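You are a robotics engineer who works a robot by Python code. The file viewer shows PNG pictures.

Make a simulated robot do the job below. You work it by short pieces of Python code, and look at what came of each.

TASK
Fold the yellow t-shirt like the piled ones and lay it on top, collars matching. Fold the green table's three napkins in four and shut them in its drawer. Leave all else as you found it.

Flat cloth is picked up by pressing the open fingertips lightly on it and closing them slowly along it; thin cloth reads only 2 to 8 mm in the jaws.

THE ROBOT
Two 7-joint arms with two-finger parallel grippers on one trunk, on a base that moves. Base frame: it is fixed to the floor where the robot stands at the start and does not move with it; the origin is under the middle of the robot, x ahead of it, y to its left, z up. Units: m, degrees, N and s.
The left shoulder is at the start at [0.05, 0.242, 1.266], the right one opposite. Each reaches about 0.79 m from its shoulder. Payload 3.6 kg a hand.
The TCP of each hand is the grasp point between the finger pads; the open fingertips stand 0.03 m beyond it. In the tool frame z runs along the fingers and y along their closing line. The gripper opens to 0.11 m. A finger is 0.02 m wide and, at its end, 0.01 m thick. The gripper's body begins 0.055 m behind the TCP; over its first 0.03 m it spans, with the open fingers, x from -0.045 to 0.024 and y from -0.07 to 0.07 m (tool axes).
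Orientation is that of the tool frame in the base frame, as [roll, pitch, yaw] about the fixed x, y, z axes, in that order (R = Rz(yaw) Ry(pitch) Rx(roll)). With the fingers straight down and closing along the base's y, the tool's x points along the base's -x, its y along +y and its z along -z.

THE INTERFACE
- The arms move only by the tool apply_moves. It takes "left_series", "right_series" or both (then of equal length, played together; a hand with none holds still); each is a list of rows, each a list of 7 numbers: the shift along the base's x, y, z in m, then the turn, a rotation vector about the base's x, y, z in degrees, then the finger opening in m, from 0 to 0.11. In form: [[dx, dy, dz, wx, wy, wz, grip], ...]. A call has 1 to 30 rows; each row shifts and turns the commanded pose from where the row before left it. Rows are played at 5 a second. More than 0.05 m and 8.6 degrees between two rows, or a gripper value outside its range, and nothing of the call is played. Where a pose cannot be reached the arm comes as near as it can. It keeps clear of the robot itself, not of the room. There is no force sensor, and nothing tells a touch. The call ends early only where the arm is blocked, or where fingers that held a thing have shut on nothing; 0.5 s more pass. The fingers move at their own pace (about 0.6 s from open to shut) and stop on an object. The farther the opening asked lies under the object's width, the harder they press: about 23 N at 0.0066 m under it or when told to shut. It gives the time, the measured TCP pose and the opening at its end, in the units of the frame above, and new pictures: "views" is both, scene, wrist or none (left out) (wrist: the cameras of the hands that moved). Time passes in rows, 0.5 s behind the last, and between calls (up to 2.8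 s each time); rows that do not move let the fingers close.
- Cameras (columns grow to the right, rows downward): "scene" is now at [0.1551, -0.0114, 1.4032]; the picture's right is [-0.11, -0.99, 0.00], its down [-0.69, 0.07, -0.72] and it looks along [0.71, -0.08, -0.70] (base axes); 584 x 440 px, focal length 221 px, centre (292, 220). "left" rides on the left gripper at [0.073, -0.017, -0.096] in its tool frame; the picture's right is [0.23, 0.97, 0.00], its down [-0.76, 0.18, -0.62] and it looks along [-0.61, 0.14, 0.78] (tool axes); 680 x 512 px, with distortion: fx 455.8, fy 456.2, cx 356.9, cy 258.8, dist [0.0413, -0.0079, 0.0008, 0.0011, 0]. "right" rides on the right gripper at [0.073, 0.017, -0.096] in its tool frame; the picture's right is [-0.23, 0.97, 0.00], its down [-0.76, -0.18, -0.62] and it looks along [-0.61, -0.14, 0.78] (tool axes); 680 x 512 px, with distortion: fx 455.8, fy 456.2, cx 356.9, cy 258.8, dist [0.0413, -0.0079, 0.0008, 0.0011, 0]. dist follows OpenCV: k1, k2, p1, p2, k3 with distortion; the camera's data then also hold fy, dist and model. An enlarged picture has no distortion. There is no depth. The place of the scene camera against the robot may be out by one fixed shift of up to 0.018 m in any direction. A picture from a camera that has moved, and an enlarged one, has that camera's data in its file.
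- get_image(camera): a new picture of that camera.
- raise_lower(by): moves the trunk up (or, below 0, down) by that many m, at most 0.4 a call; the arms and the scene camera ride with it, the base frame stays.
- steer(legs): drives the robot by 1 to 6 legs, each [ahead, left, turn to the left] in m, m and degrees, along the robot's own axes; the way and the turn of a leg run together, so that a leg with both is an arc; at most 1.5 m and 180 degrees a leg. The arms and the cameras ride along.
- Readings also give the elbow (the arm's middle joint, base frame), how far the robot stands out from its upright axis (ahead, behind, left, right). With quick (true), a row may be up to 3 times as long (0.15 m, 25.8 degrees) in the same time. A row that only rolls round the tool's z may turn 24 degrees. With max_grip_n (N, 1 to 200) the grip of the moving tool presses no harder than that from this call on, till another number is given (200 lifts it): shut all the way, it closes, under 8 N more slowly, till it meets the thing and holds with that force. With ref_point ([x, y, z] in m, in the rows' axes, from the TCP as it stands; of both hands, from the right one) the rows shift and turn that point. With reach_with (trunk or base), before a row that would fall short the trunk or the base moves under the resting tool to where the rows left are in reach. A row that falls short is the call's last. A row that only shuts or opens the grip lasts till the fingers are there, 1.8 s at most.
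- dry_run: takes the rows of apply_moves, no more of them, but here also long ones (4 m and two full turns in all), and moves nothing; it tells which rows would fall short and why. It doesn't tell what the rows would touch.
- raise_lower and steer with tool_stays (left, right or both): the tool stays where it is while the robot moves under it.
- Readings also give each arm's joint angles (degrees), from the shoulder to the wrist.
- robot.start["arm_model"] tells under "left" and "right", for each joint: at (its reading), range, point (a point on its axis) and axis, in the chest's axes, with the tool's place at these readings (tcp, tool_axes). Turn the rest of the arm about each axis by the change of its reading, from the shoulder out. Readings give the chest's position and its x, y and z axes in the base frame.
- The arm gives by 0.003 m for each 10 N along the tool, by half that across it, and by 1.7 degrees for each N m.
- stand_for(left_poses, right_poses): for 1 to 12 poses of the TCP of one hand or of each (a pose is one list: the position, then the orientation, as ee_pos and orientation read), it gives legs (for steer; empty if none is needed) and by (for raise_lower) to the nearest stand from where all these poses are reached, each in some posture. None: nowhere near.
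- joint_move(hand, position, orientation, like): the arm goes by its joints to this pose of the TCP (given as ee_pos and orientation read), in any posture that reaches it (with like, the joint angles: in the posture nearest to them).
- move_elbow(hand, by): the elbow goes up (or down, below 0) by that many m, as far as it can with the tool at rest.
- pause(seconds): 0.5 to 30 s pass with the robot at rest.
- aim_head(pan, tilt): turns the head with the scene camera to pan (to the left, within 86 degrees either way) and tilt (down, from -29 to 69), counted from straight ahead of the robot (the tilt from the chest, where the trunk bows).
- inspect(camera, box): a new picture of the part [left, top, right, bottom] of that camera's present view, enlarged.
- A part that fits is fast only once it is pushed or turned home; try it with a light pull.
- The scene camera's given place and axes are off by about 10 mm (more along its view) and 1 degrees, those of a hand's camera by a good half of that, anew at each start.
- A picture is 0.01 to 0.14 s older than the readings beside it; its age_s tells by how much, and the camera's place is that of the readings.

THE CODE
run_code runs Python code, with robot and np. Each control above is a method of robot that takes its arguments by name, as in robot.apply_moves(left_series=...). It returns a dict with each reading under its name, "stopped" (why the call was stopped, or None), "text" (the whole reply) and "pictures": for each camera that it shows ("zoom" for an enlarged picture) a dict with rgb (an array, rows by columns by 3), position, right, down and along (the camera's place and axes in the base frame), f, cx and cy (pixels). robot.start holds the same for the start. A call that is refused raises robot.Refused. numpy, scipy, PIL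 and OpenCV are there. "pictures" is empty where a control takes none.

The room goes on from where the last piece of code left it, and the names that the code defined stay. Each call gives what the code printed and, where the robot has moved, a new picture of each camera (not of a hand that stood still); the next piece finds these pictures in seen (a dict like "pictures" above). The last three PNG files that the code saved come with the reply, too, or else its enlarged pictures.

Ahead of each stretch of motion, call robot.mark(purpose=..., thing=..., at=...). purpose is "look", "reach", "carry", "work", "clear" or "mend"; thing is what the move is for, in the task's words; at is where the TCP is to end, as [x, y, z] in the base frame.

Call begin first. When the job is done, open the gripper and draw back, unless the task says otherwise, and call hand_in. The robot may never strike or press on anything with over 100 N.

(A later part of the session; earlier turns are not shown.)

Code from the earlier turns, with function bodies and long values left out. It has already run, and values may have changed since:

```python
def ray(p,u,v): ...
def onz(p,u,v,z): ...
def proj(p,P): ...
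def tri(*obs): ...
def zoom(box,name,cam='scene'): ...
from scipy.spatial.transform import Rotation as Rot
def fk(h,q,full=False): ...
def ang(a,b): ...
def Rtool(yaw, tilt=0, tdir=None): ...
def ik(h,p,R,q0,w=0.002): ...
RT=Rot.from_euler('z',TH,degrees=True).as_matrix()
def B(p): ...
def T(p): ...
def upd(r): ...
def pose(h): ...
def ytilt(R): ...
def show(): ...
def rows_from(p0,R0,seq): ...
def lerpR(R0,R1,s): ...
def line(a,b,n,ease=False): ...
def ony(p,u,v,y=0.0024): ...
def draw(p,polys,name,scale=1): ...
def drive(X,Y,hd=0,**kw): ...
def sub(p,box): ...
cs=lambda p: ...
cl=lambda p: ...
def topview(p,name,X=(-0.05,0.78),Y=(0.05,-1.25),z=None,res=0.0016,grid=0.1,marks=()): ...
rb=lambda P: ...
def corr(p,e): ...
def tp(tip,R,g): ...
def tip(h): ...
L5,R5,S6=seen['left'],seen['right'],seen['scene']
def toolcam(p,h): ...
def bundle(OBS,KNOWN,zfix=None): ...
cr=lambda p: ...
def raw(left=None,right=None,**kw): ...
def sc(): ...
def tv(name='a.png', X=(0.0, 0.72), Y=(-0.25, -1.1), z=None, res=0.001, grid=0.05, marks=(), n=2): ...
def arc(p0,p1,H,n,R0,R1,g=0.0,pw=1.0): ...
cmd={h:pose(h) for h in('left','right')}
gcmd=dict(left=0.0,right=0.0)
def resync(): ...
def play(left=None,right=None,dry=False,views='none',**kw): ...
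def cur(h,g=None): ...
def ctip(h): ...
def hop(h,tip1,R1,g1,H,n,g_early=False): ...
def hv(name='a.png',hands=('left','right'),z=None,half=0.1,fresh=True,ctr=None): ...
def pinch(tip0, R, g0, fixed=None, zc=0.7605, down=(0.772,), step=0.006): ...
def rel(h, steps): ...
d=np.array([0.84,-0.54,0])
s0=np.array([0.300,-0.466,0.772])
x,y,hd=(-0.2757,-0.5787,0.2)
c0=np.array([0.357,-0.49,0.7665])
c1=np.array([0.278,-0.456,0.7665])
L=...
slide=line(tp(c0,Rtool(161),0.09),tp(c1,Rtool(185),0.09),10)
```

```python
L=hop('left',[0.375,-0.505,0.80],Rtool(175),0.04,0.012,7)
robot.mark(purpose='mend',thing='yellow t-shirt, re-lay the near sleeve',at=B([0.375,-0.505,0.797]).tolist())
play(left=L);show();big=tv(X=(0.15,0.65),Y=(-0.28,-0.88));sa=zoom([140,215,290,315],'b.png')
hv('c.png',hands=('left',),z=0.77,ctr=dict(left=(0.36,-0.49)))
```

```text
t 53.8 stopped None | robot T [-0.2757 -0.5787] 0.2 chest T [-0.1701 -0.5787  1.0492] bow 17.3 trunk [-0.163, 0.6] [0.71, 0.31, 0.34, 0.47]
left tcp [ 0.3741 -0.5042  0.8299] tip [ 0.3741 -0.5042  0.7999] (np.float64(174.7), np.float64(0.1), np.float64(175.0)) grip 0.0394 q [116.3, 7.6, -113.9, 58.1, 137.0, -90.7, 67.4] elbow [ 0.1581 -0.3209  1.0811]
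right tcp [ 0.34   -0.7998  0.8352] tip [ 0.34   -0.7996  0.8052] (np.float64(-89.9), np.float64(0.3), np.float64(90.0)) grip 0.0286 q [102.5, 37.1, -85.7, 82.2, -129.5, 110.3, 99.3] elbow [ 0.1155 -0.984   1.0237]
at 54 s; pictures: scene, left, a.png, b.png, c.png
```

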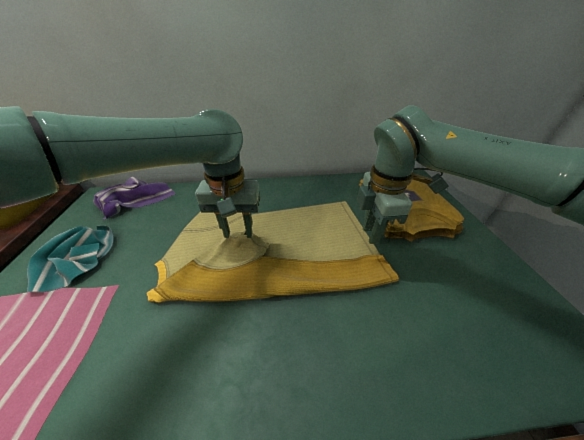

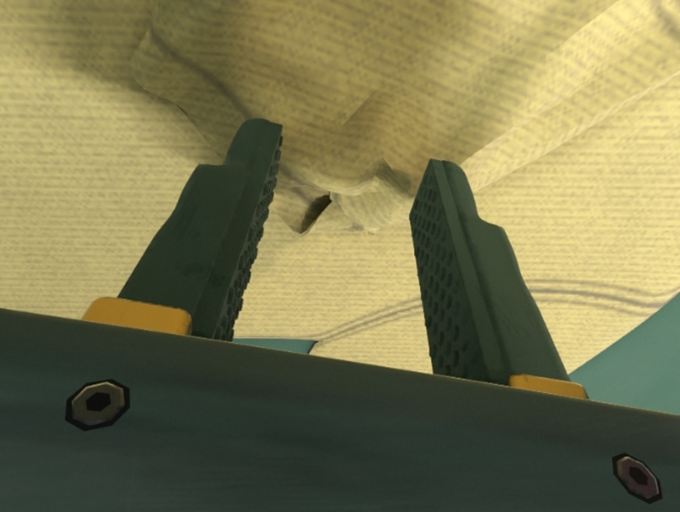

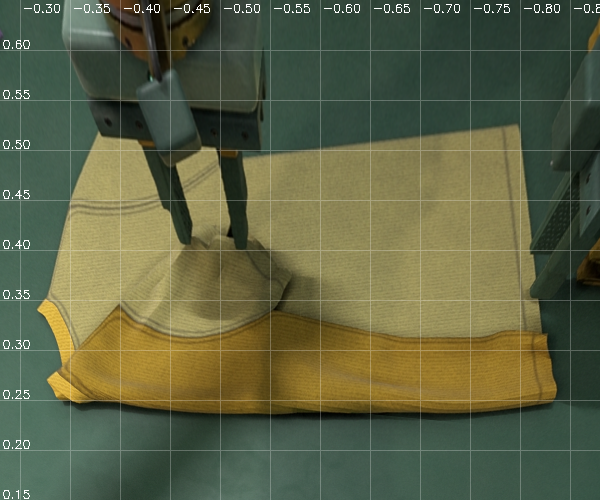

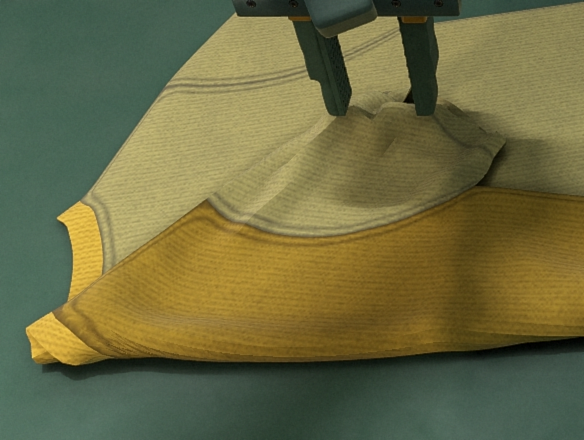

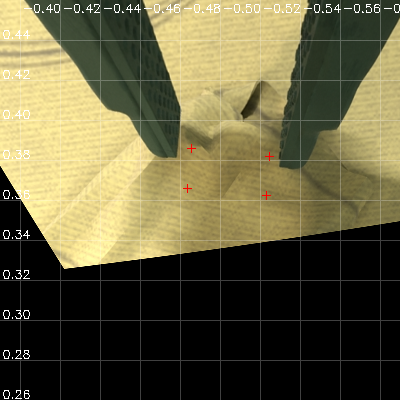

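```python
L=[tp([0.381,-0.503,0.785],Rtool(175),0.046)]+pinch([0.384,-0.502],Rtool(175),0.046,None,0.7672,down=(0.773,),step=0.009)
L+=[tp([0.381,-0.502,0.78],Rtool(175),0),tp([0.372,-0.501,0.80],Rtool(175),0)]
play(left=L);show();sa=zoom([140,195,310,315],'b.png')
```

```text
t 58.4 stopped None | robot T [-0.2757 -0.5787] 0.2 chest T [-0.17   -0.5786  1.049 ] bow 17.3 trunk [-0.163, 0.6] [0.7, 0.31, 0.34, 0.47]
left tcp [ 0.3716 -0.4998  0.8305] tip [ 0.3715 -0.4998  0.8005] (np.float64(174.8), np.float64(0.2), np.float64(175.0)) grip 0.0035 q [117.1, 8.5, -115.0, 59.8, 137.4, -89.7, 67.4] elbow [ 0.1572 -0.3155  1.085 ]
right tcp [ 0.3399 -0.7997  0.8349] tip [ 0.3399 -0.7995  0.8049] (np.float64(-89.9), np.float64(0.3), np.float64(90.0)) grip 0.0286 q [102.5, 37.1, -85.7, 82.2, -129.5, 110.3, 99.4] elbow [ 0.1153 -0.9849  1.023 ]
at 58 s; pictures: scene, left, b.png
```

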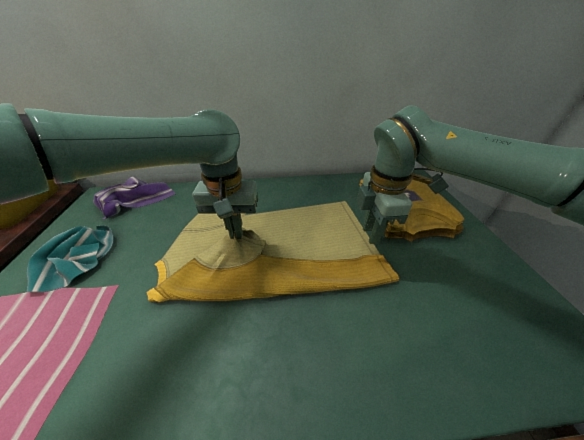

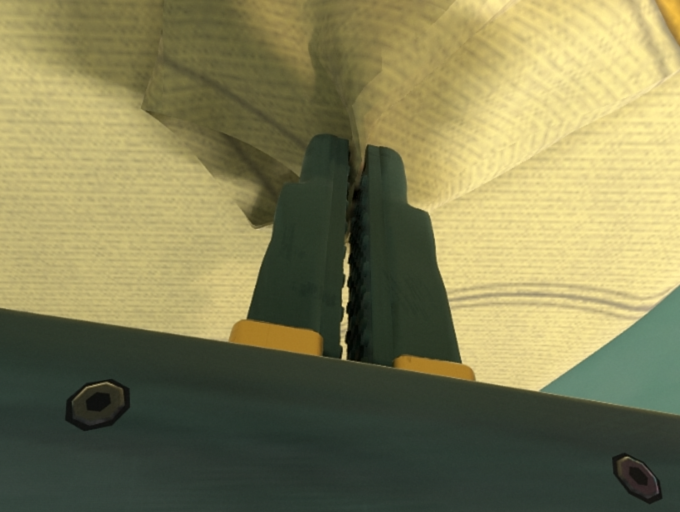

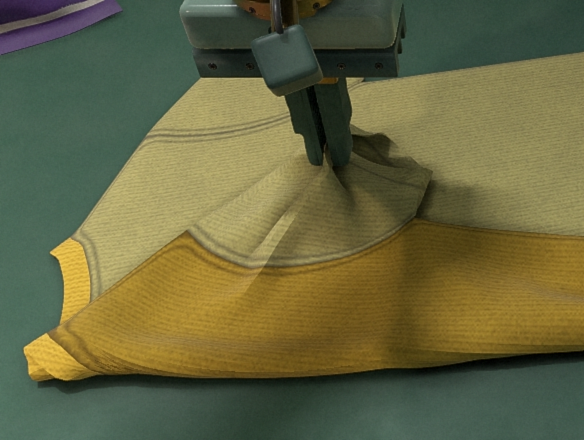

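```python
from scipy.interpolate import CubicSpline,PchipInterpolator
def path(h,wps,n=None,v=0.03,ease=True):
    # wps: (tip, R, grip); smooth curve from the present commanded pose
    P=np.array([ctip(h)]+[w[0] for w in wps],float);Rs=[cmd[h][1]]+[w[1] for w in wps];G=[gcmd[h]]+[w[2] for w in wps]
    dl=np.maximum(np.linalg.norm(np.diff(P,axis=0),axis=1),[np.degrees(Rot.from_matrix(b@a.T).magnitude())*v/6.3 for a,b in zip(Rs,Rs[1:])]);dl=np.maximum(dl,1e-4)
    s=np.r_[0,np.cumsum(dl)];f=PchipInterpolator(s,P);n=n or max(2,int(np.ceil(s[-1]/v)));out=[]
    for i in range(1,n+1):
        u=i/n
        if ease: u=0.5*u+0.5*(3*u*u-2*u**3)
        x=u*s[-1];k=min(np.searchsorted(s,x-1e-9)-1,len(dl)-1);k=max(k,0);a=(x-s[k])/dl[k]
        out.append(tp(f(x),lerpR(Rs[k],Rs[k+1],a),G[k]*(1-a)+G[k+1]*a))
    return out
Z=0.763
L=path('left',[([0.33,-0.495,Z+0.098],Rtool(178),0),([0.265,-0.482,Z+0.135],Rtool(182),0),([0.20,-0.468,Z+0.125],Rtool(186),0),([0.155,-0.462,Z+0.09],Rtool(188),0)],v=0.028)
if play(left=L,dry=True): play(left=L);show();tv(X=(0.1,0.65),Y=(-0.26,-0.88))
```

```text
every row is in reach
t 61.0 stopped None | robot T [-0.2757 -0.5787] 0.3 chest T [-0.1703 -0.5787  1.0493] bow 17.3 trunk [-0.163, 0.6] [0.67, 0.31, 0.44, 0.47]
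left tcp [ 0.1543 -0.4616  0.8835] tip [ 0.1543 -0.4616  0.8535] (np.float64(-172.5), np.float64(0.1), np.float64(142.0)) grip 0.0035 q [142.0, 29.0, -121.8, 124.2, 130.7, -75.1, 110.3] elbow [ 0.0893 -0.2061  1.1931]
right tcp [ 0.3398 -0.7996  0.8351] tip [ 0.3398 -0.7995  0.8051] (np.float64(-89.9), np.float64(0.3), np.float64(90.0)) grip 0.0286 q [102.5, 37.1, -85.7, 82.2, -129.5, 110.3, 99.4] elbow [ 0.1157 -0.9841  1.0239]
at 61 s; pictures: scene, left, a.png
```

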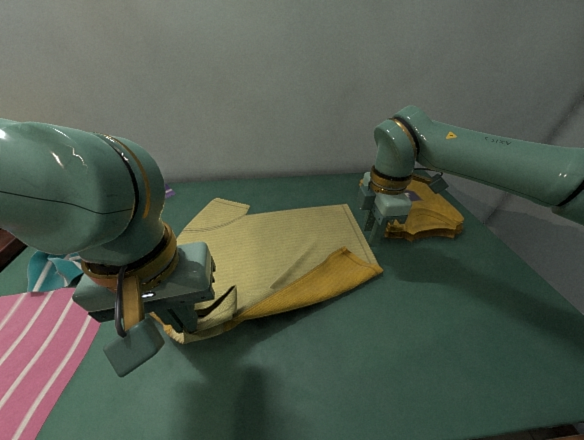

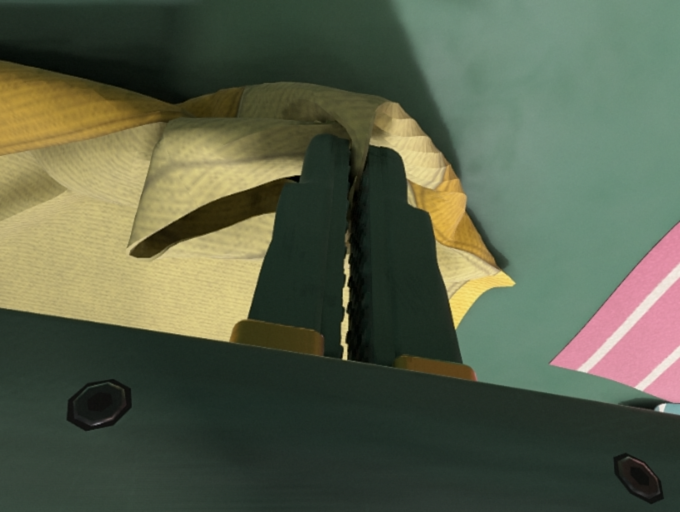

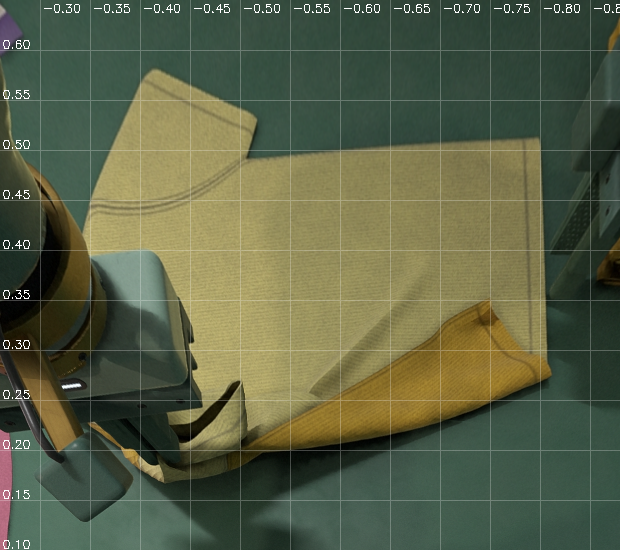

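```python
Rr=path('right',[([0.33,-0.765,0.81],Rtool(-45),0.036),([0.322,-0.745,0.792],Rtool(0),0.04)],n=12)
robot.mark(purpose='mend',thing='yellow t-shirt, near hem corner',at=B([0.322,-0.745,0.797]).tolist())
if play(right=Rr,dry=True): play(right=Rr);show();hv('c.png',hands=('right',),z=0.768);zoom([280,225,400,315],'b.png')
```

```text
long rows right_series (np.float64(0.006778775379733989), np.float64(9.32291666666667))
every row is in reach
long rows right_series (np.float64(0.006778775379733989), np.float64(9.32291666666667))
Traceback (most recent call last):
  File "code41", line 4, in <module>
    if play(right=Rr,dry=True): play(right=Rr);show();hv('c.png',hands=('right',),z=0.768);zoom([280,225,400,315],'b.png')
                                ~~~~^^^^^^^^^^
  File "code28", line 18, in play
    r=upd(robot.apply_moves(**{k:v[i:i+30] for k,v in a.items()},views=views if i+30>=n else 'none',**kw))
          ~~~~~~~~~~~~~~~~~^^^^^^^^^^^^^^^^^^^^^^^^^^^^^^^^^^^^^^^^^^^^^^^^^^^^^^^^^^^^^^^^^^^^^^^^^^^^^^
Refused: row 5 steps farther than a row can; nothing moved
at 61 s; pictures: scene
```

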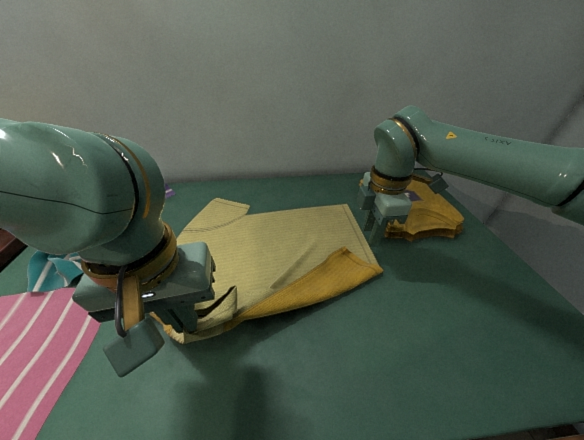

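```python
Rr=path('right',[([0.33,-0.765,0.81],Rtool(-45),0.036),([0.322,-0.745,0.792],Rtool(0),0.04)],n=11,ease=False)
play(right=Rr);show();hv('c.png',hands=('right',),z=0.768);zoom([280,225,400,315],'b.png');
```

```text
t 63.9 stopped None | robot T [-0.2757 -0.5787] 0.2 chest T [-0.1701 -0.5786  1.0493] bow 17.3 trunk [-0.163, 0.6] [0.7, 0.31, 0.44, 0.45]
left tcp [ 0.1548 -0.4617  0.8833] tip [ 0.1548 -0.4616  0.8533] (np.float64(-172.1), np.float64(0.1), np.float64(143.0)) grip 0.0035 q [142.0, 28.9, -121.9, 124.1, 130.8, -75.1, 110.6] elbow [ 0.0894 -0.2062  1.1941]
right tcp [ 0.3213 -0.745   0.8226] tip [ 0.3211 -0.745   0.7926] (np.float64(0.4), np.float64(0.3), np.float64(-180.0)) grip 0.0385 q [107.9, 31.9, -96.6, 85.9, -120.1, 101.2, 22.4] elbow [ 0.13   -0.9595  1.044 ]
at 64 s; pictures: scene, right, c.png, b.png
```

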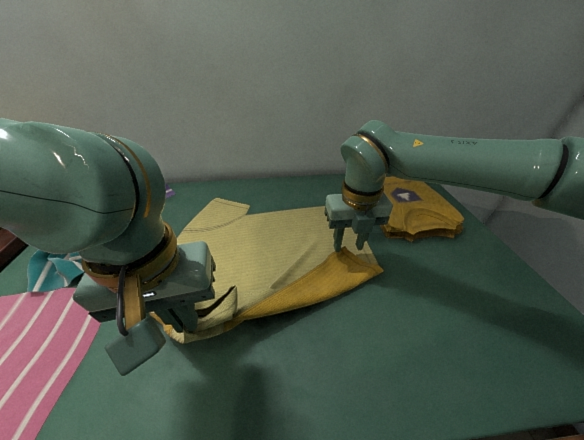

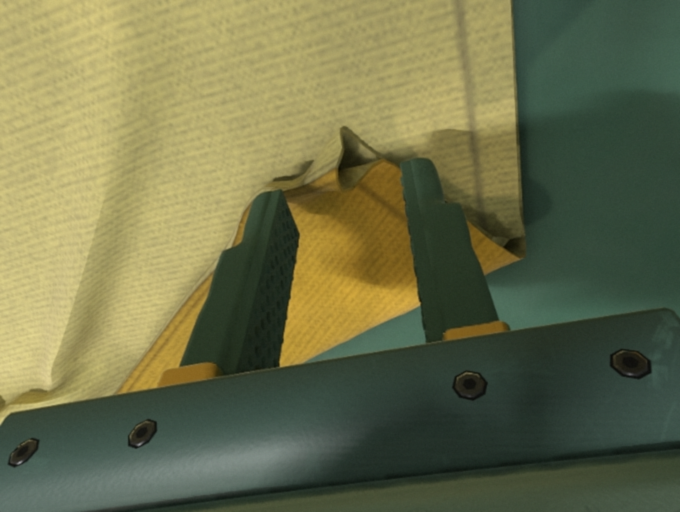

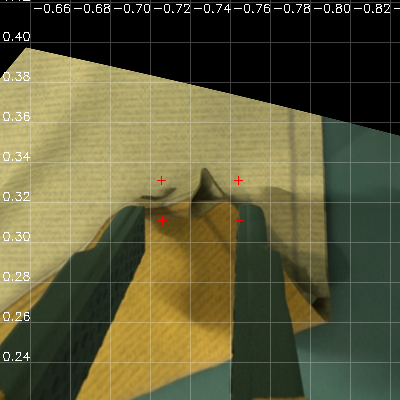

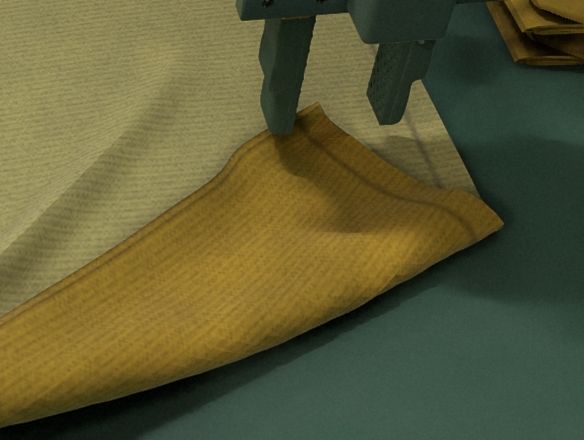

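```python
Rr=[tp([0.31,-0.743,0.783],Rtool(0),0.04)]+pinch([0.308,-0.742],Rtool(0),0.04,None,0.7678,down=(0.773,),step=0.009)
Rr+=[tp([0.305,-0.744,0.78],Rtool(0),0),tp([0.295,-0.748,0.797],Rtool(0),0)]
play(right=Rr);show();zoom([280,225,400,315],'b.png');
```

```text
t 72.5 stopped None | robot T [-0.2757 -0.5787] 0.3 chest T [-0.1701 -0.5786  1.0493] bow 17.3 trunk [-0.163, 0.6] [0.67, 0.31, 0.44, 0.46]
left tcp [ 0.1548 -0.4617  0.8833] tip [ 0.1548 -0.4616  0.8533] (np.float64(-172.0), np.float64(0.1), np.float64(143.0)) grip 0.0035 q [142.0, 28.9, -121.9, 124.1, 130.7, -75.0, 110.6] elbow [ 0.0894 -0.2062  1.1941]
right tcp [ 0.2946 -0.7484  0.8277] tip [ 0.2944 -0.7484  0.7977] (np.float64(0.2), np.float64(0.3), np.float64(-180.0)) grip 0.0022 q [108.4, 35.6, -96.2, 93.9, -120.8, 101.9, 26.6] elbow [ 0.1203 -0.9769  1.046 ]
at 73 s; pictures: scene, right, b.png
```

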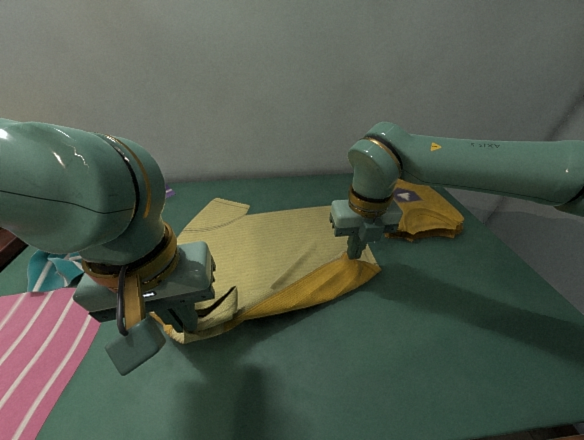

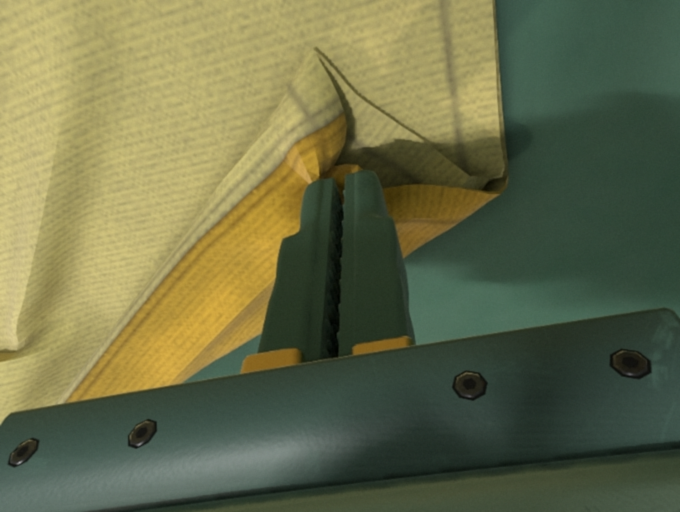

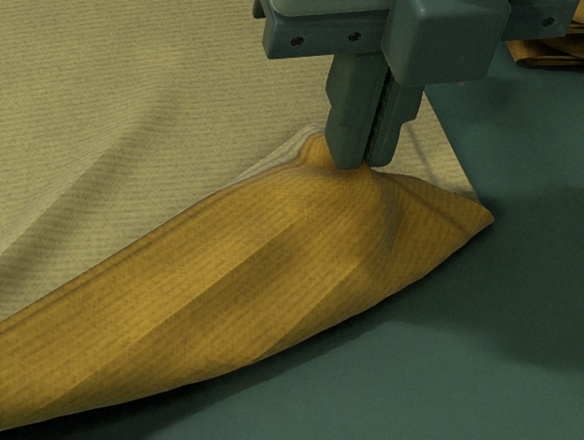

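```python
Rr=path('right',[([0.245,-0.755,Z+0.065],Rtool(0),0),([0.185,-0.758,Z+0.055],Rtool(0),0),([0.135,-0.758,Z+0.035],Rtool(0),0)],n=10)
L=path('left',[([0.135,-0.463,Z+0.08],Rtool(184),0),([0.095,-0.465,Z+0.05],Rtool(180),0)],n=10)
robot.mark(purpose='mend',thing='yellow t-shirt, draw it straight',at=B([0.135,-0.758,Z+0.065]).tolist())
if play(left=L,right=Rr,dry=True): play(left=L,right=Rr);show();tv(X=(0.02,0.62),Y=(-0.24,-0.88))
```

```text
every row is in reach
t 75.1 stopped None | robot T [-0.2757 -0.5787] 0.2 chest T [-0.1702 -0.5787  1.0492] bow 17.3 trunk [-0.163, 0.6] [0.51, 0.31, 0.44, 0.52]
left tcp [ 0.0946 -0.4648  0.8438] tip [ 0.0945 -0.4647  0.8138] (np.float64(179.7), np.float64(0.2), np.float64(153.0)) grip 0.0035 q [138.5, 27.2, -123.1, 136.2, 117.6, -69.2, 116.8] elbow [ 0.1017 -0.2155  1.1801]
right tcp [ 0.134  -0.758   0.8278] tip [ 0.1337 -0.7581  0.7978] (np.float64(0.2), np.float64(0.4), np.float64(-153.0)) grip 0.0022 q [106.5, 49.9, -94.8, 133.0, -126.7, 104.9, 50.2] elbow [ 0.0733 -1.0394  1.0389]
at 75 s; pictures: scene, right, left, a.png
```

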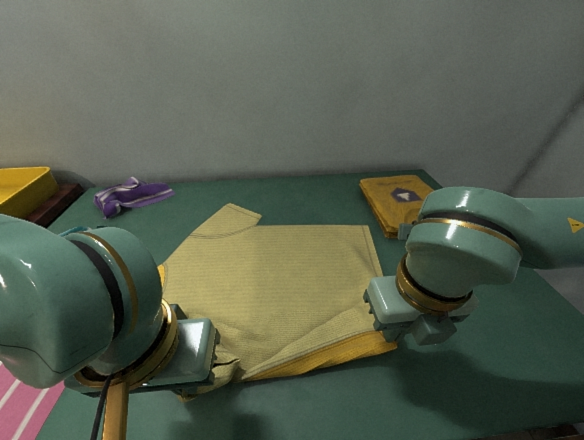

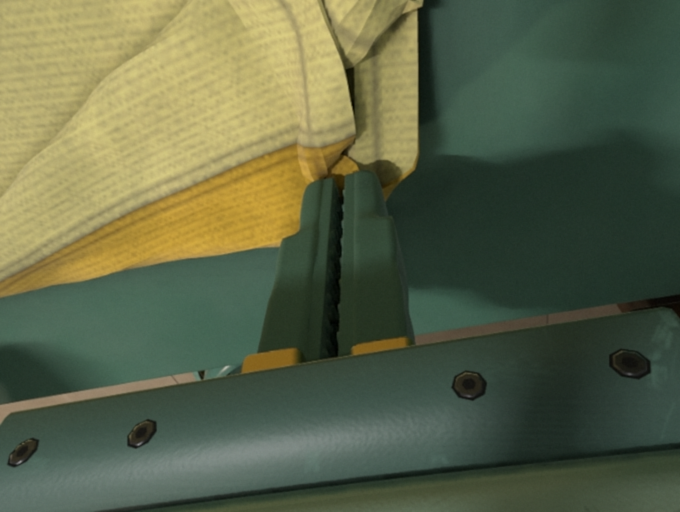

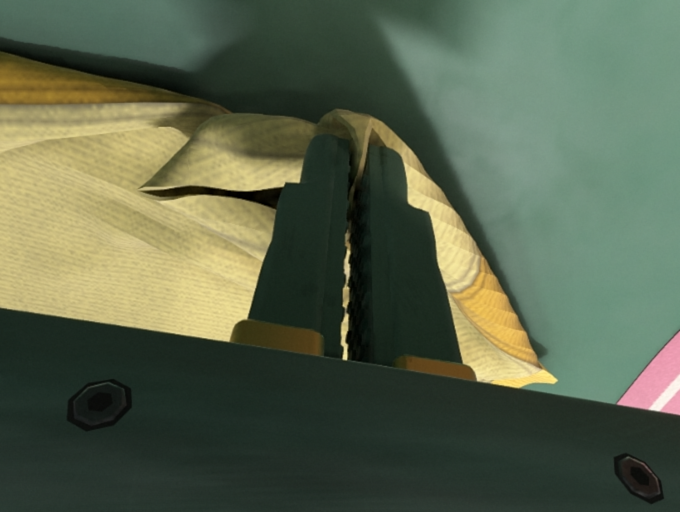

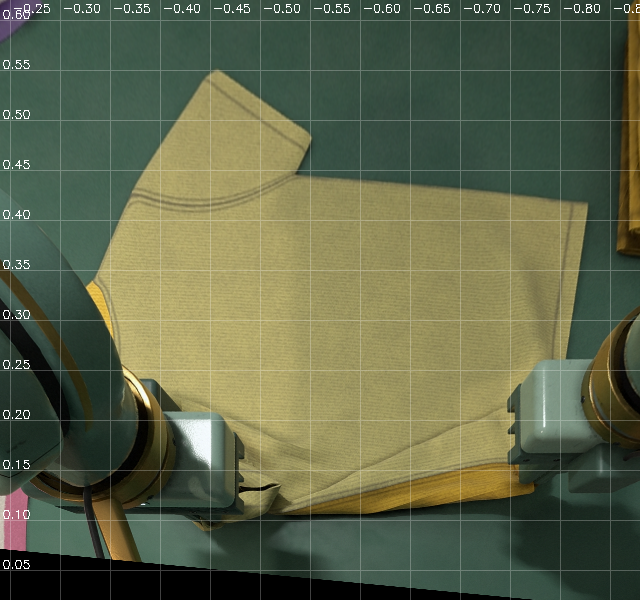

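```python
L=path('left',[([0.125,-0.463,Z+0.085],Rtool(180),0),([0.18,-0.46,Z+0.105],Rtool(180),0),([0.25,-0.461,Z+0.07],Rtool(180),0),([0.295,-0.463,Z+0.016],Rtool(180),0)],n=12)
Rr=path('right',[([0.14,-0.757,Z+0.045],Rtool(-8),0),([0.16,-0.756,Z+0.05],Rtool(-16),0),([0.185,-0.757,Z+0.035],Rtool(-23),0),([0.20,-0.758,Z+0.016],Rtool(-28),0)],n=12)
robot.mark(purpose='work',thing='yellow t-shirt, fold the near side in',at=B([0.295,-0.463,Z+0.046]).tolist())
if play(left=L,right=Rr,dry=True): play(left=L,right=Rr);show();tv(X=(0.05,0.6),Y=(-0.26,-0.88))
```

```text
every row is in reach
t 78.2 stopped None | robot T [-0.2757 -0.5787] 0.3 chest T [-0.1705 -0.5787  1.0493] bow 17.3 trunk [-0.163, 0.6] [0.63, 0.31, 0.41, 0.51]
left tcp [ 0.2948 -0.4627  0.8095] tip [ 0.2948 -0.4627  0.7795] (np.float64(179.6), np.float64(0.1), np.float64(-90.0)) grip 0.0035 q [122.4, 21.8, -120.2, 89.7, 127.8, -78.4, 82.5] elbow [ 0.139  -0.2431  1.1079]
right tcp [ 0.1988 -0.7589  0.8093] tip [ 0.1988 -0.7589  0.7793] (np.float64(-27.8), np.float64(0.1), np.float64(152.0)) grip 0.0022 q [101.6, 46.2, -91.7, 118.5, -129.2, 104.9, 67.5] elbow [ 0.0851 -1.0249  1.0191]
at 78 s; pictures: scene, right, left, a.png
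```

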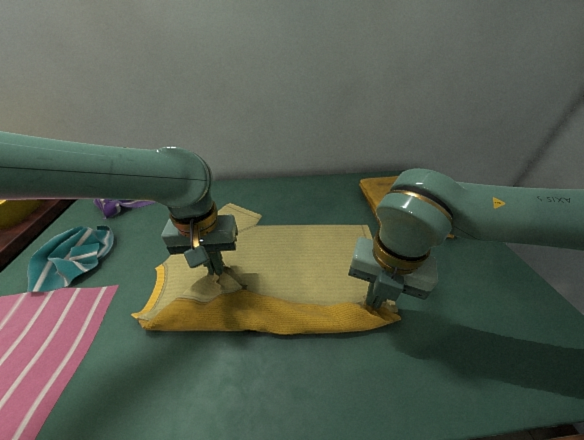

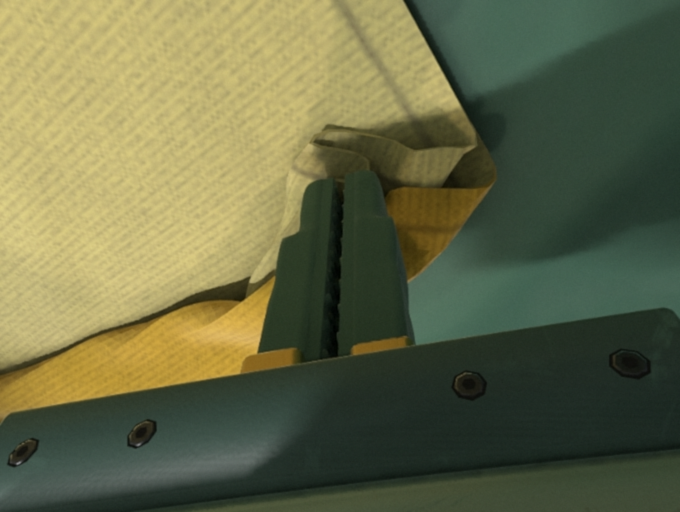

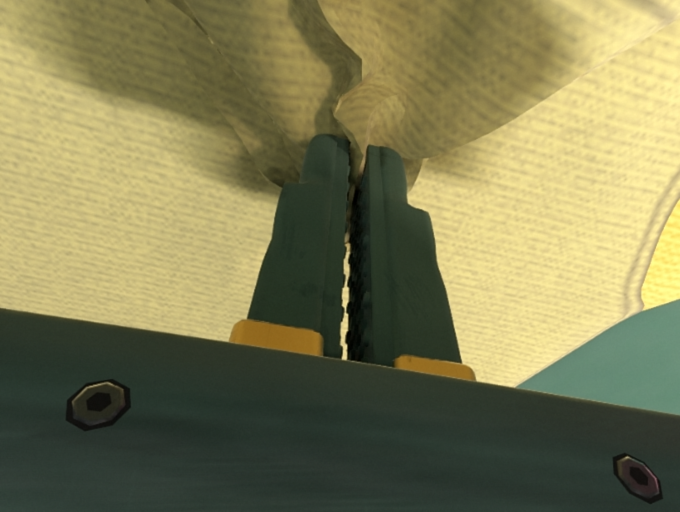

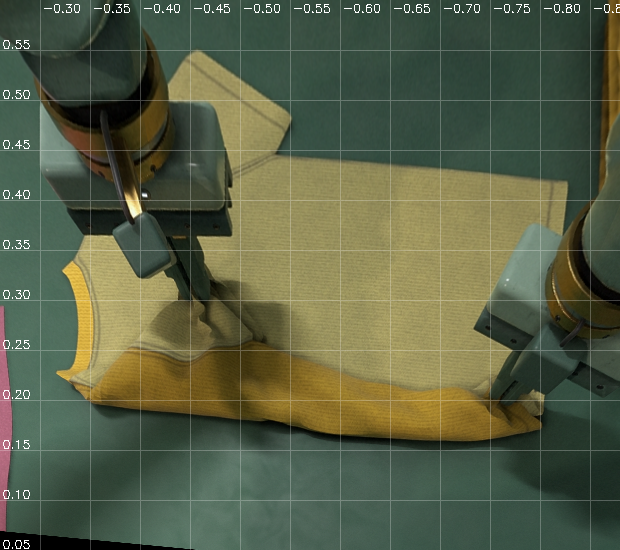

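```python
Rr=[tp([0.193,-0.759,Z+0.022],Rtool(-22),0),tp([0.181,-0.761,Z+0.022],Rtool(-15),0),tp([0.172,-0.763,Z+0.016],Rtool(-9),0),tp([0.170,-0.764,Z+0.009],Rtool(-6),0)]
L=[tp([0.295,-0.463,Z+z],Rtool(180),0) for z in(0.014,0.012,0.010,0.008)]
for g in(0.014,0.028,0.044):
    Rr.append(tp([0.170,-0.764-(g-0.004)/2,Z+0.007],Rtool(-6),g));L.append(tp([0.295,-0.463,Z+0.007],Rtool(180),g))
for z in(0.018,0.045):
    Rr.append(tp([0.172,-0.784,Z+z],Rtool(-6),0.046));L.append(tp([0.297,-0.463,Z+z],Rtool(180),0.046))
robot.mark(purpose='clear',thing='yellow t-shirt, near side',at=B([0.297,-0.463,Z+0.075]).tolist())
play(left=L,right=Rr);show();tv(X=(0.05,0.6),Y=(-0.26,-0.88));zoom([280,270,420,360],'b.png');zoom([125,245,285,345],'c.png');
```

```text
t 80.9 stopped None | robot T [-0.2757 -0.5787] 0.2 chest T [-0.17   -0.5788  1.049 ] bow 17.3 trunk [-0.163, 0.6] [0.63, 0.31, 0.41, 0.54]
left tcp [ 0.2969 -0.4628  0.8383] tip [ 0.2968 -0.4628  0.8083] (np.float64(179.6), np.float64(0.2), np.float64(180.0)) grip 0.0471 q [125.4, 22.1, -118.9, 89.6, 131.8, -82.0, 82.7] elbow [ 0.1352 -0.2423  1.123 ]
right tcp [ 0.1709 -0.7844  0.838 ] tip [ 0.1708 -0.7843  0.808 ] (np.float64(-5.6), np.float64(0.3), np.float64(129.0)) grip 0.0469 q [108.6, 53.3, -94.7, 126.3, -124.1, 104.5, 46.0] elbow [ 0.0599 -1.0516  1.046 ]
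at 81 s; pictures: scene, right, left, a.png, b.png, c.png
```

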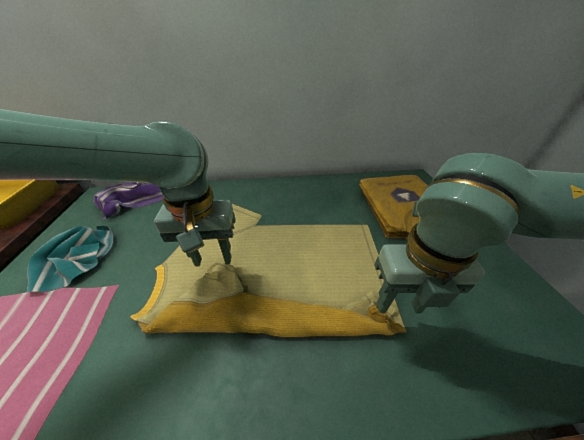

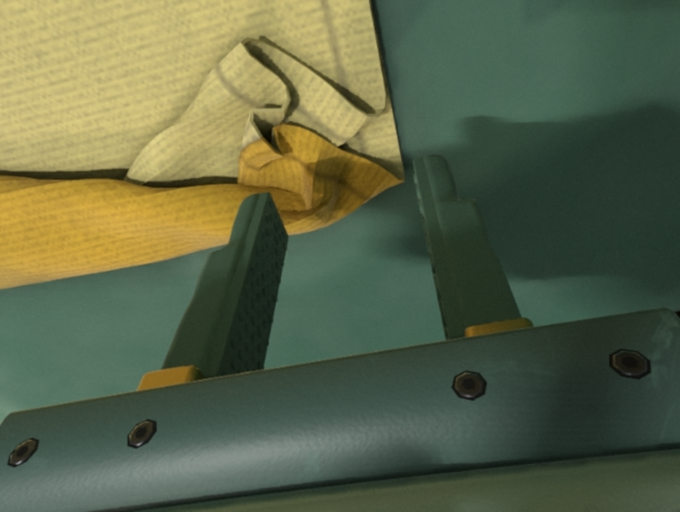

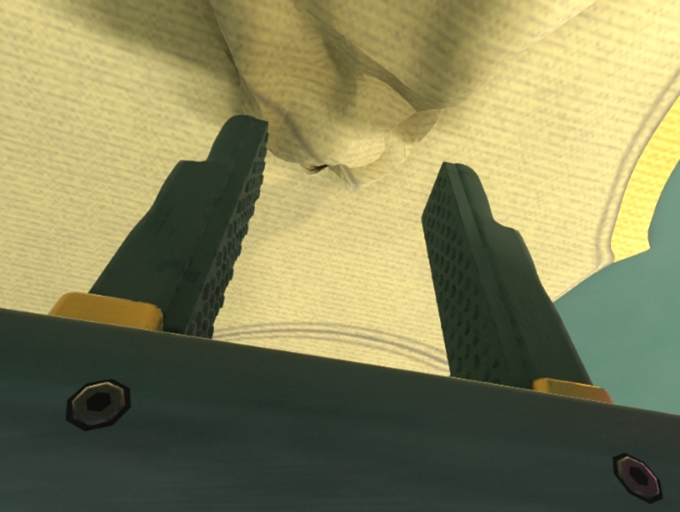

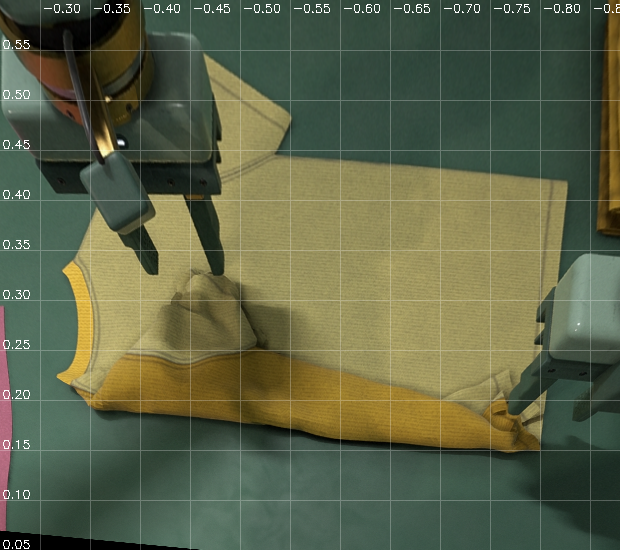

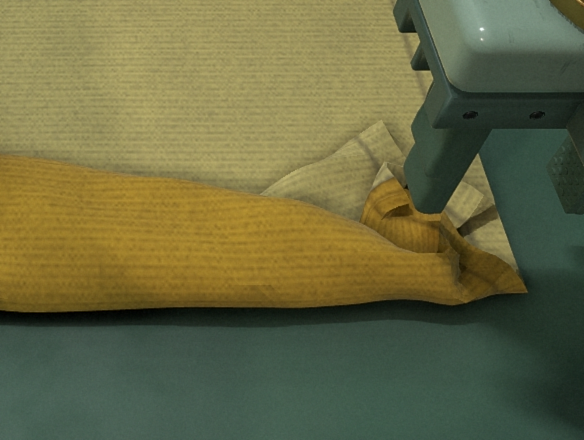

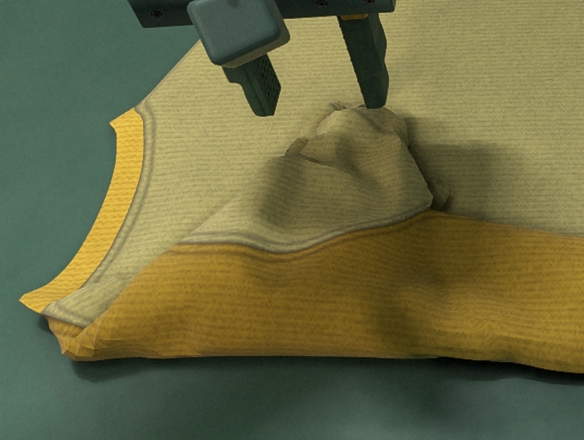

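```python
la=zoom([190,0,480,218],'a.png','left');ra=zoom([110,10,420,243],'b.png','right');sa=zoom([185,250,265,310],'c.png')
print(tri((cl(la),300,395),(cs(sa),295,105)))
```

```text
(array([ 1.0139, -0.3239,  0.7697]), [0.0011, 0.0011])
at 81 s; pictures: a.png, b.png, c.png
```

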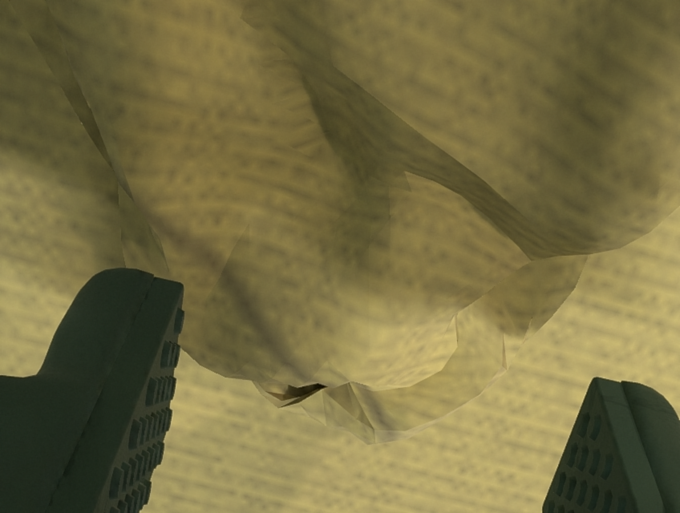

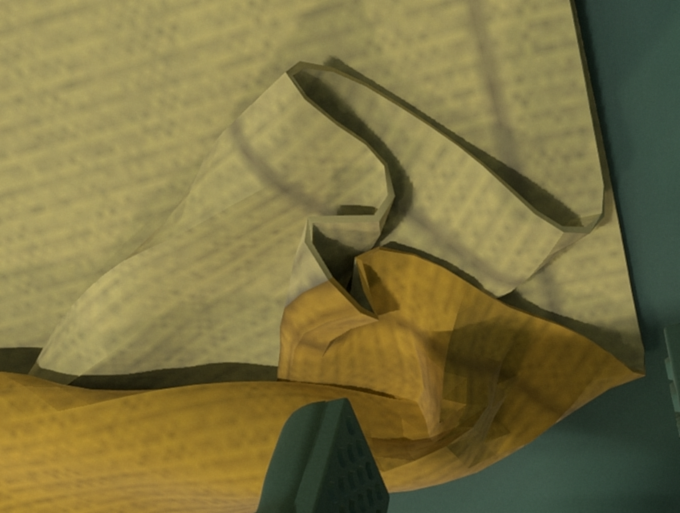

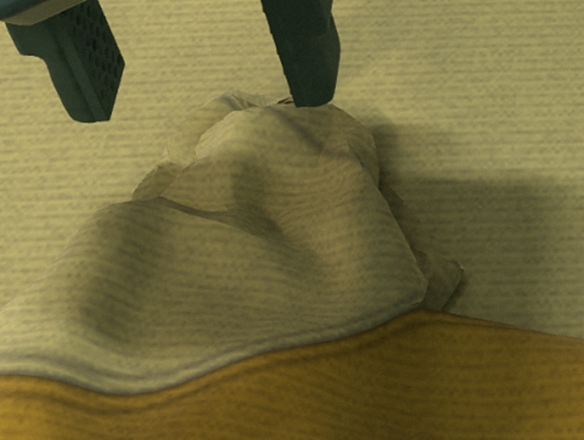

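```python
sb=zoom([340,285,415,341],'a.png')
sbo=sub(seen['scene'],[280,270,420,360])
for n,a,b in(('seam tip',(310,220),(388,165)),('back apex',(297,65),(380,122)),('fold corner',(645,375),(527,293)),('back fold',(560,235),(492,207))):
    X,e=tri((cr(ra),*a),(cs(sbo),*b));print(n,T(X),e)
for n,a,b in(('tip',(375,440),(235,93)),('kink',(545,258),(135,198)),('dome',(410,172),(215,150))):
    X,e=tri((cl(la),*a),(cs(sa),*b));print(n,T(X),e)
hv('c.png',z=0.775,half=0.07,ctr=dict(left=(0.3,-0.47),right=(0.19,-0.77)))
```

```text
seam tip [ 0.2013 -0.7577  0.7781] [0.0008, 0.0008]
back apex [ 0.2233 -0.7646  0.7735] [0.0021, 0.0021]
fold corner [ 0.1484 -0.8002  0.765 ] [0.0014, 0.0014]
back fold [ 0.1822 -0.7961  0.7726] [0.0009, 0.0009]
tip [ 0.3163 -0.4611  0.7838] [0.0002, 0.0002]
kink [ 0.2824 -0.4429  0.7858] [0.003, 0.003]
dome [ 0.2689 -0.4693  0.8188] [0.002, 0.002]
at 81 s; pictures: a.png, c.png
```

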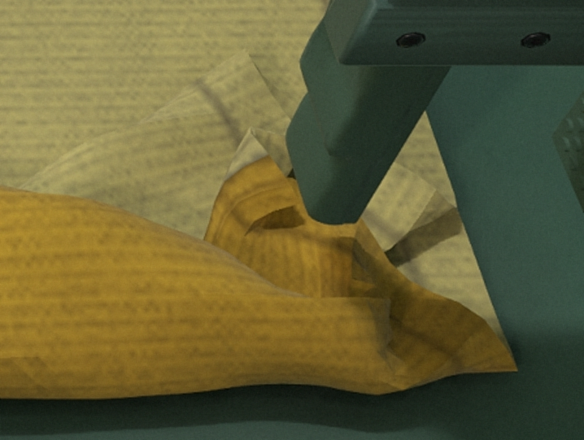

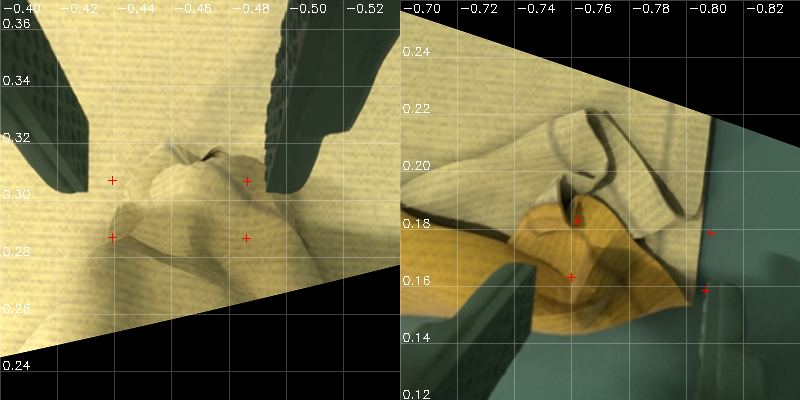

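```python
L=[tp([0.305,-0.463,0.797],Rtool(180),0.034)]+pinch([0.313,-0.463],Rtool(180),0.030,None,0.7735,down=(0.783,),step=0.009)
Rr=[tp([0.186,-0.768,0.799],Rtool(-6),0.03)]+pinch([0.196,-0.758],Rtool(-6),0.025,None,0.7735,down=(0.785,),step=0.007)
n=max(len(L),len(Rr));L+=[L[-1]]*(n-len(L));Rr+=[Rr[-1]]*(n-len(Rr))
L+=[tp([0.313+0.04*s,-0.463-0.008*s,z],Rtool(180),0) for s,z in((0.1,0.783),(0.35,0.79),(0.65,0.79),(0.9,0.786),(1,0.781))]
Rr+=[tp([0.196+0.026*s,-0.758-0.038*s,z],Rtool(-6-10*s),0) for s,z in((0.1,0.783),(0.35,0.79),(0.65,0.79),(0.9,0.786),(1,0.781))]
robot.mark(purpose='mend',thing='yellow t-shirt, draw out sleeve tip and hem corner',at=B([0.353,-0.471,0.811]).tolist())
play(left=L,right=Rr);show();tv(X=(0.05,0.6),Y=(-0.26,-0.88));zoom([310,265,430,355],'b.png');zoom([150,235,290,340],'c.png');
```

```text
t 90.1 stopped None | robot T [-0.2757 -0.5787] 0.2 chest T [-0.1697 -0.5789  1.0483] bow 17.4 trunk [-0.163, 0.6] [0.69, 0.31, 0.38, 0.53]
left tcp [ 0.3527 -0.4707  0.8108] tip [ 0.3528 -0.4708  0.7808] (np.float64(179.6), np.float64(0.1), np.float64(-45.0)) grip 0.0037 q [118.4, 15.1, -118.0, 70.7, 133.4, -83.6, 73.1] elbow [ 0.1516 -0.2792  1.088 ]
right tcp [ 0.2211 -0.7969  0.8107] tip [ 0.221  -0.7969  0.7807] (np.float64(-15.8), np.float64(0.1), np.float64(164.0)) grip 0.0026 q [104.8, 50.8, -94.7, 114.6, -125.9, 102.0, 48.4] elbow [ 0.0702 -1.0427  1.031 ]
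at 90 s; pictures: scene, right, left, a.png, b.png, c.png
```

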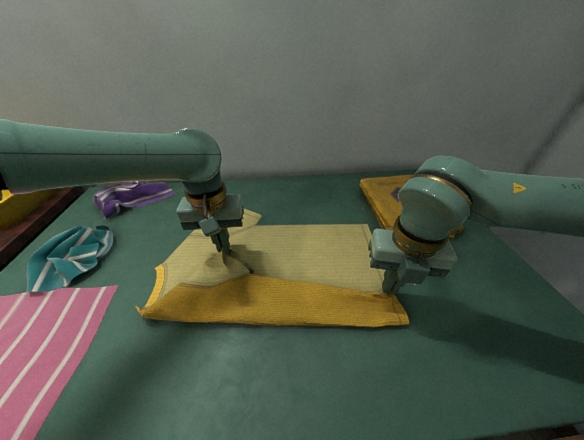

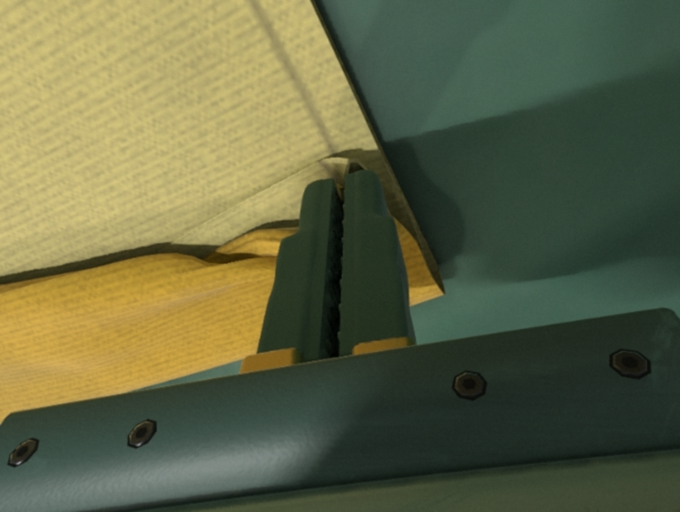

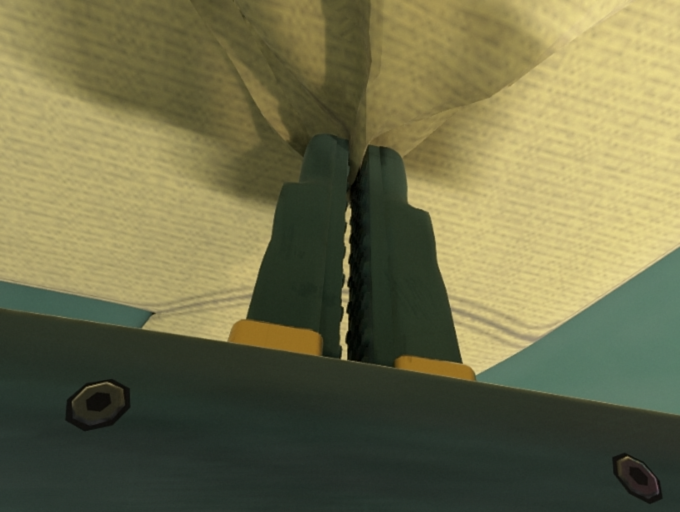

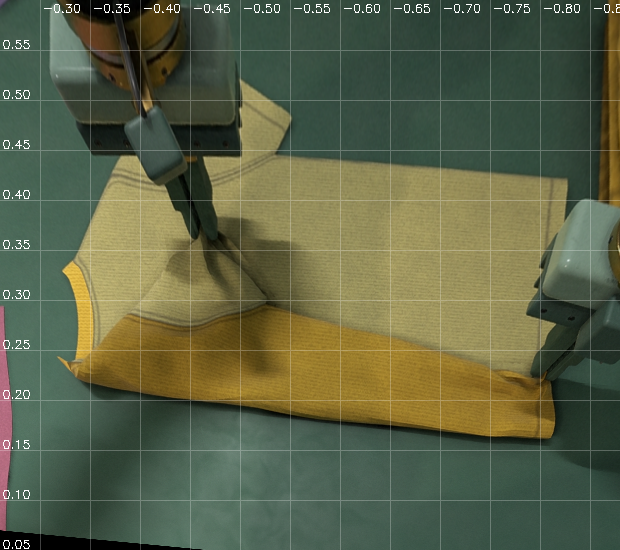

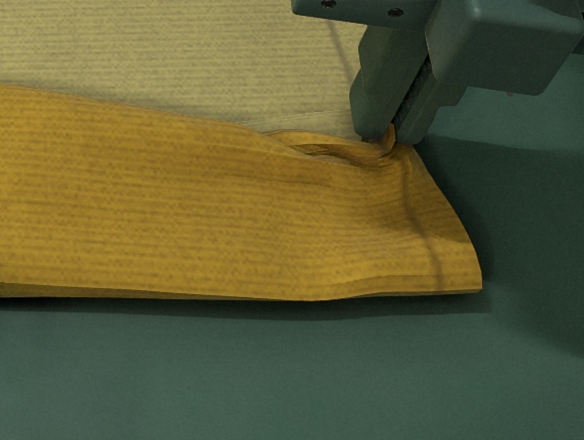

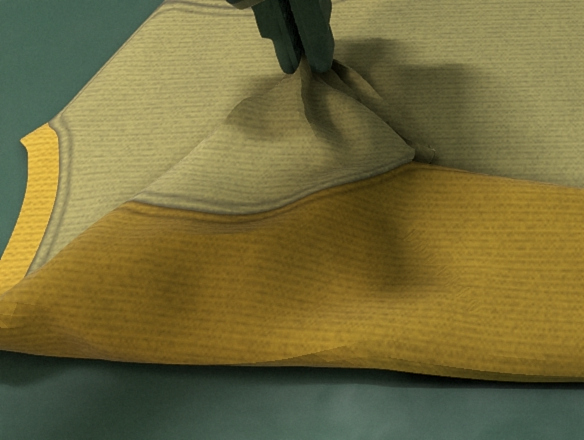

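```python
RL=Rtool(180);RR=Rtool(-14)
L=path('left',[([0.30,-0.466,Z+0.075],RL,0),([0.21,-0.458,Z+0.118],RL,0),([0.135,-0.452,Z+0.095],RL,0)],n=9)
Rr=path('right',[([0.195,-0.795,Z+0.048],RR,0),([0.155,-0.792,Z+0.062],RR,0),([0.115,-0.79,Z+0.048],RR,0)],n=9)
sv=dict(cmd);cmd['left']=L[-1][:2];cmd['right']=Rr[-1][:2]
L+=path('left',[([0.19,-0.457,Z+0.103],RL,0),([0.26,-0.463,Z+0.068],RL,0),([0.305,-0.467,Z+0.015],RL,0)],n=9)
Rr+=path('right',[([0.145,-0.792,Z+0.055],RR,0),([0.175,-0.795,Z+0.04],RR,0),([0.194,-0.797,Z+0.015],RR,0)],n=9)
cmd.update(sv)
if play(left=L,right=Rr,dry=True): play(left=L,right=Rr);show();tv(X=(0.05,0.6),Y=(-0.26,-0.88))
```

```text
every row is in reach
t 94.2 stopped None | robot T [-0.2757 -0.5787] 0.2 chest T [-0.1705 -0.5788  1.0491] bow 17.3 trunk [-0.163, 0.6] [0.64, 0.31, 0.4, 0.54]
left tcp [ 0.3041 -0.4667  0.8088] tip [ 0.3039 -0.4667  0.7788] (np.float64(179.6), np.float64(0.3), np.float64(180.0)) grip 0.0037 q [121.6, 20.3, -119.7, 86.4, 129.0, -79.3, 81.0] elbow [ 0.1421 -0.2509  1.1041]
right tcp [ 0.1931 -0.7977  0.8077] tip [ 0.193  -0.7977  0.7777] (np.float64(-13.7), np.float64(0.2), np.float64(166.0)) grip 0.0026 q [103.9, 53.4, -95.0, 120.8, -127.2, 101.8, 50.2] elbow [ 0.0587 -1.0524  1.029 ]
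at 94 s; pictures: scene, right, left, a.png
```

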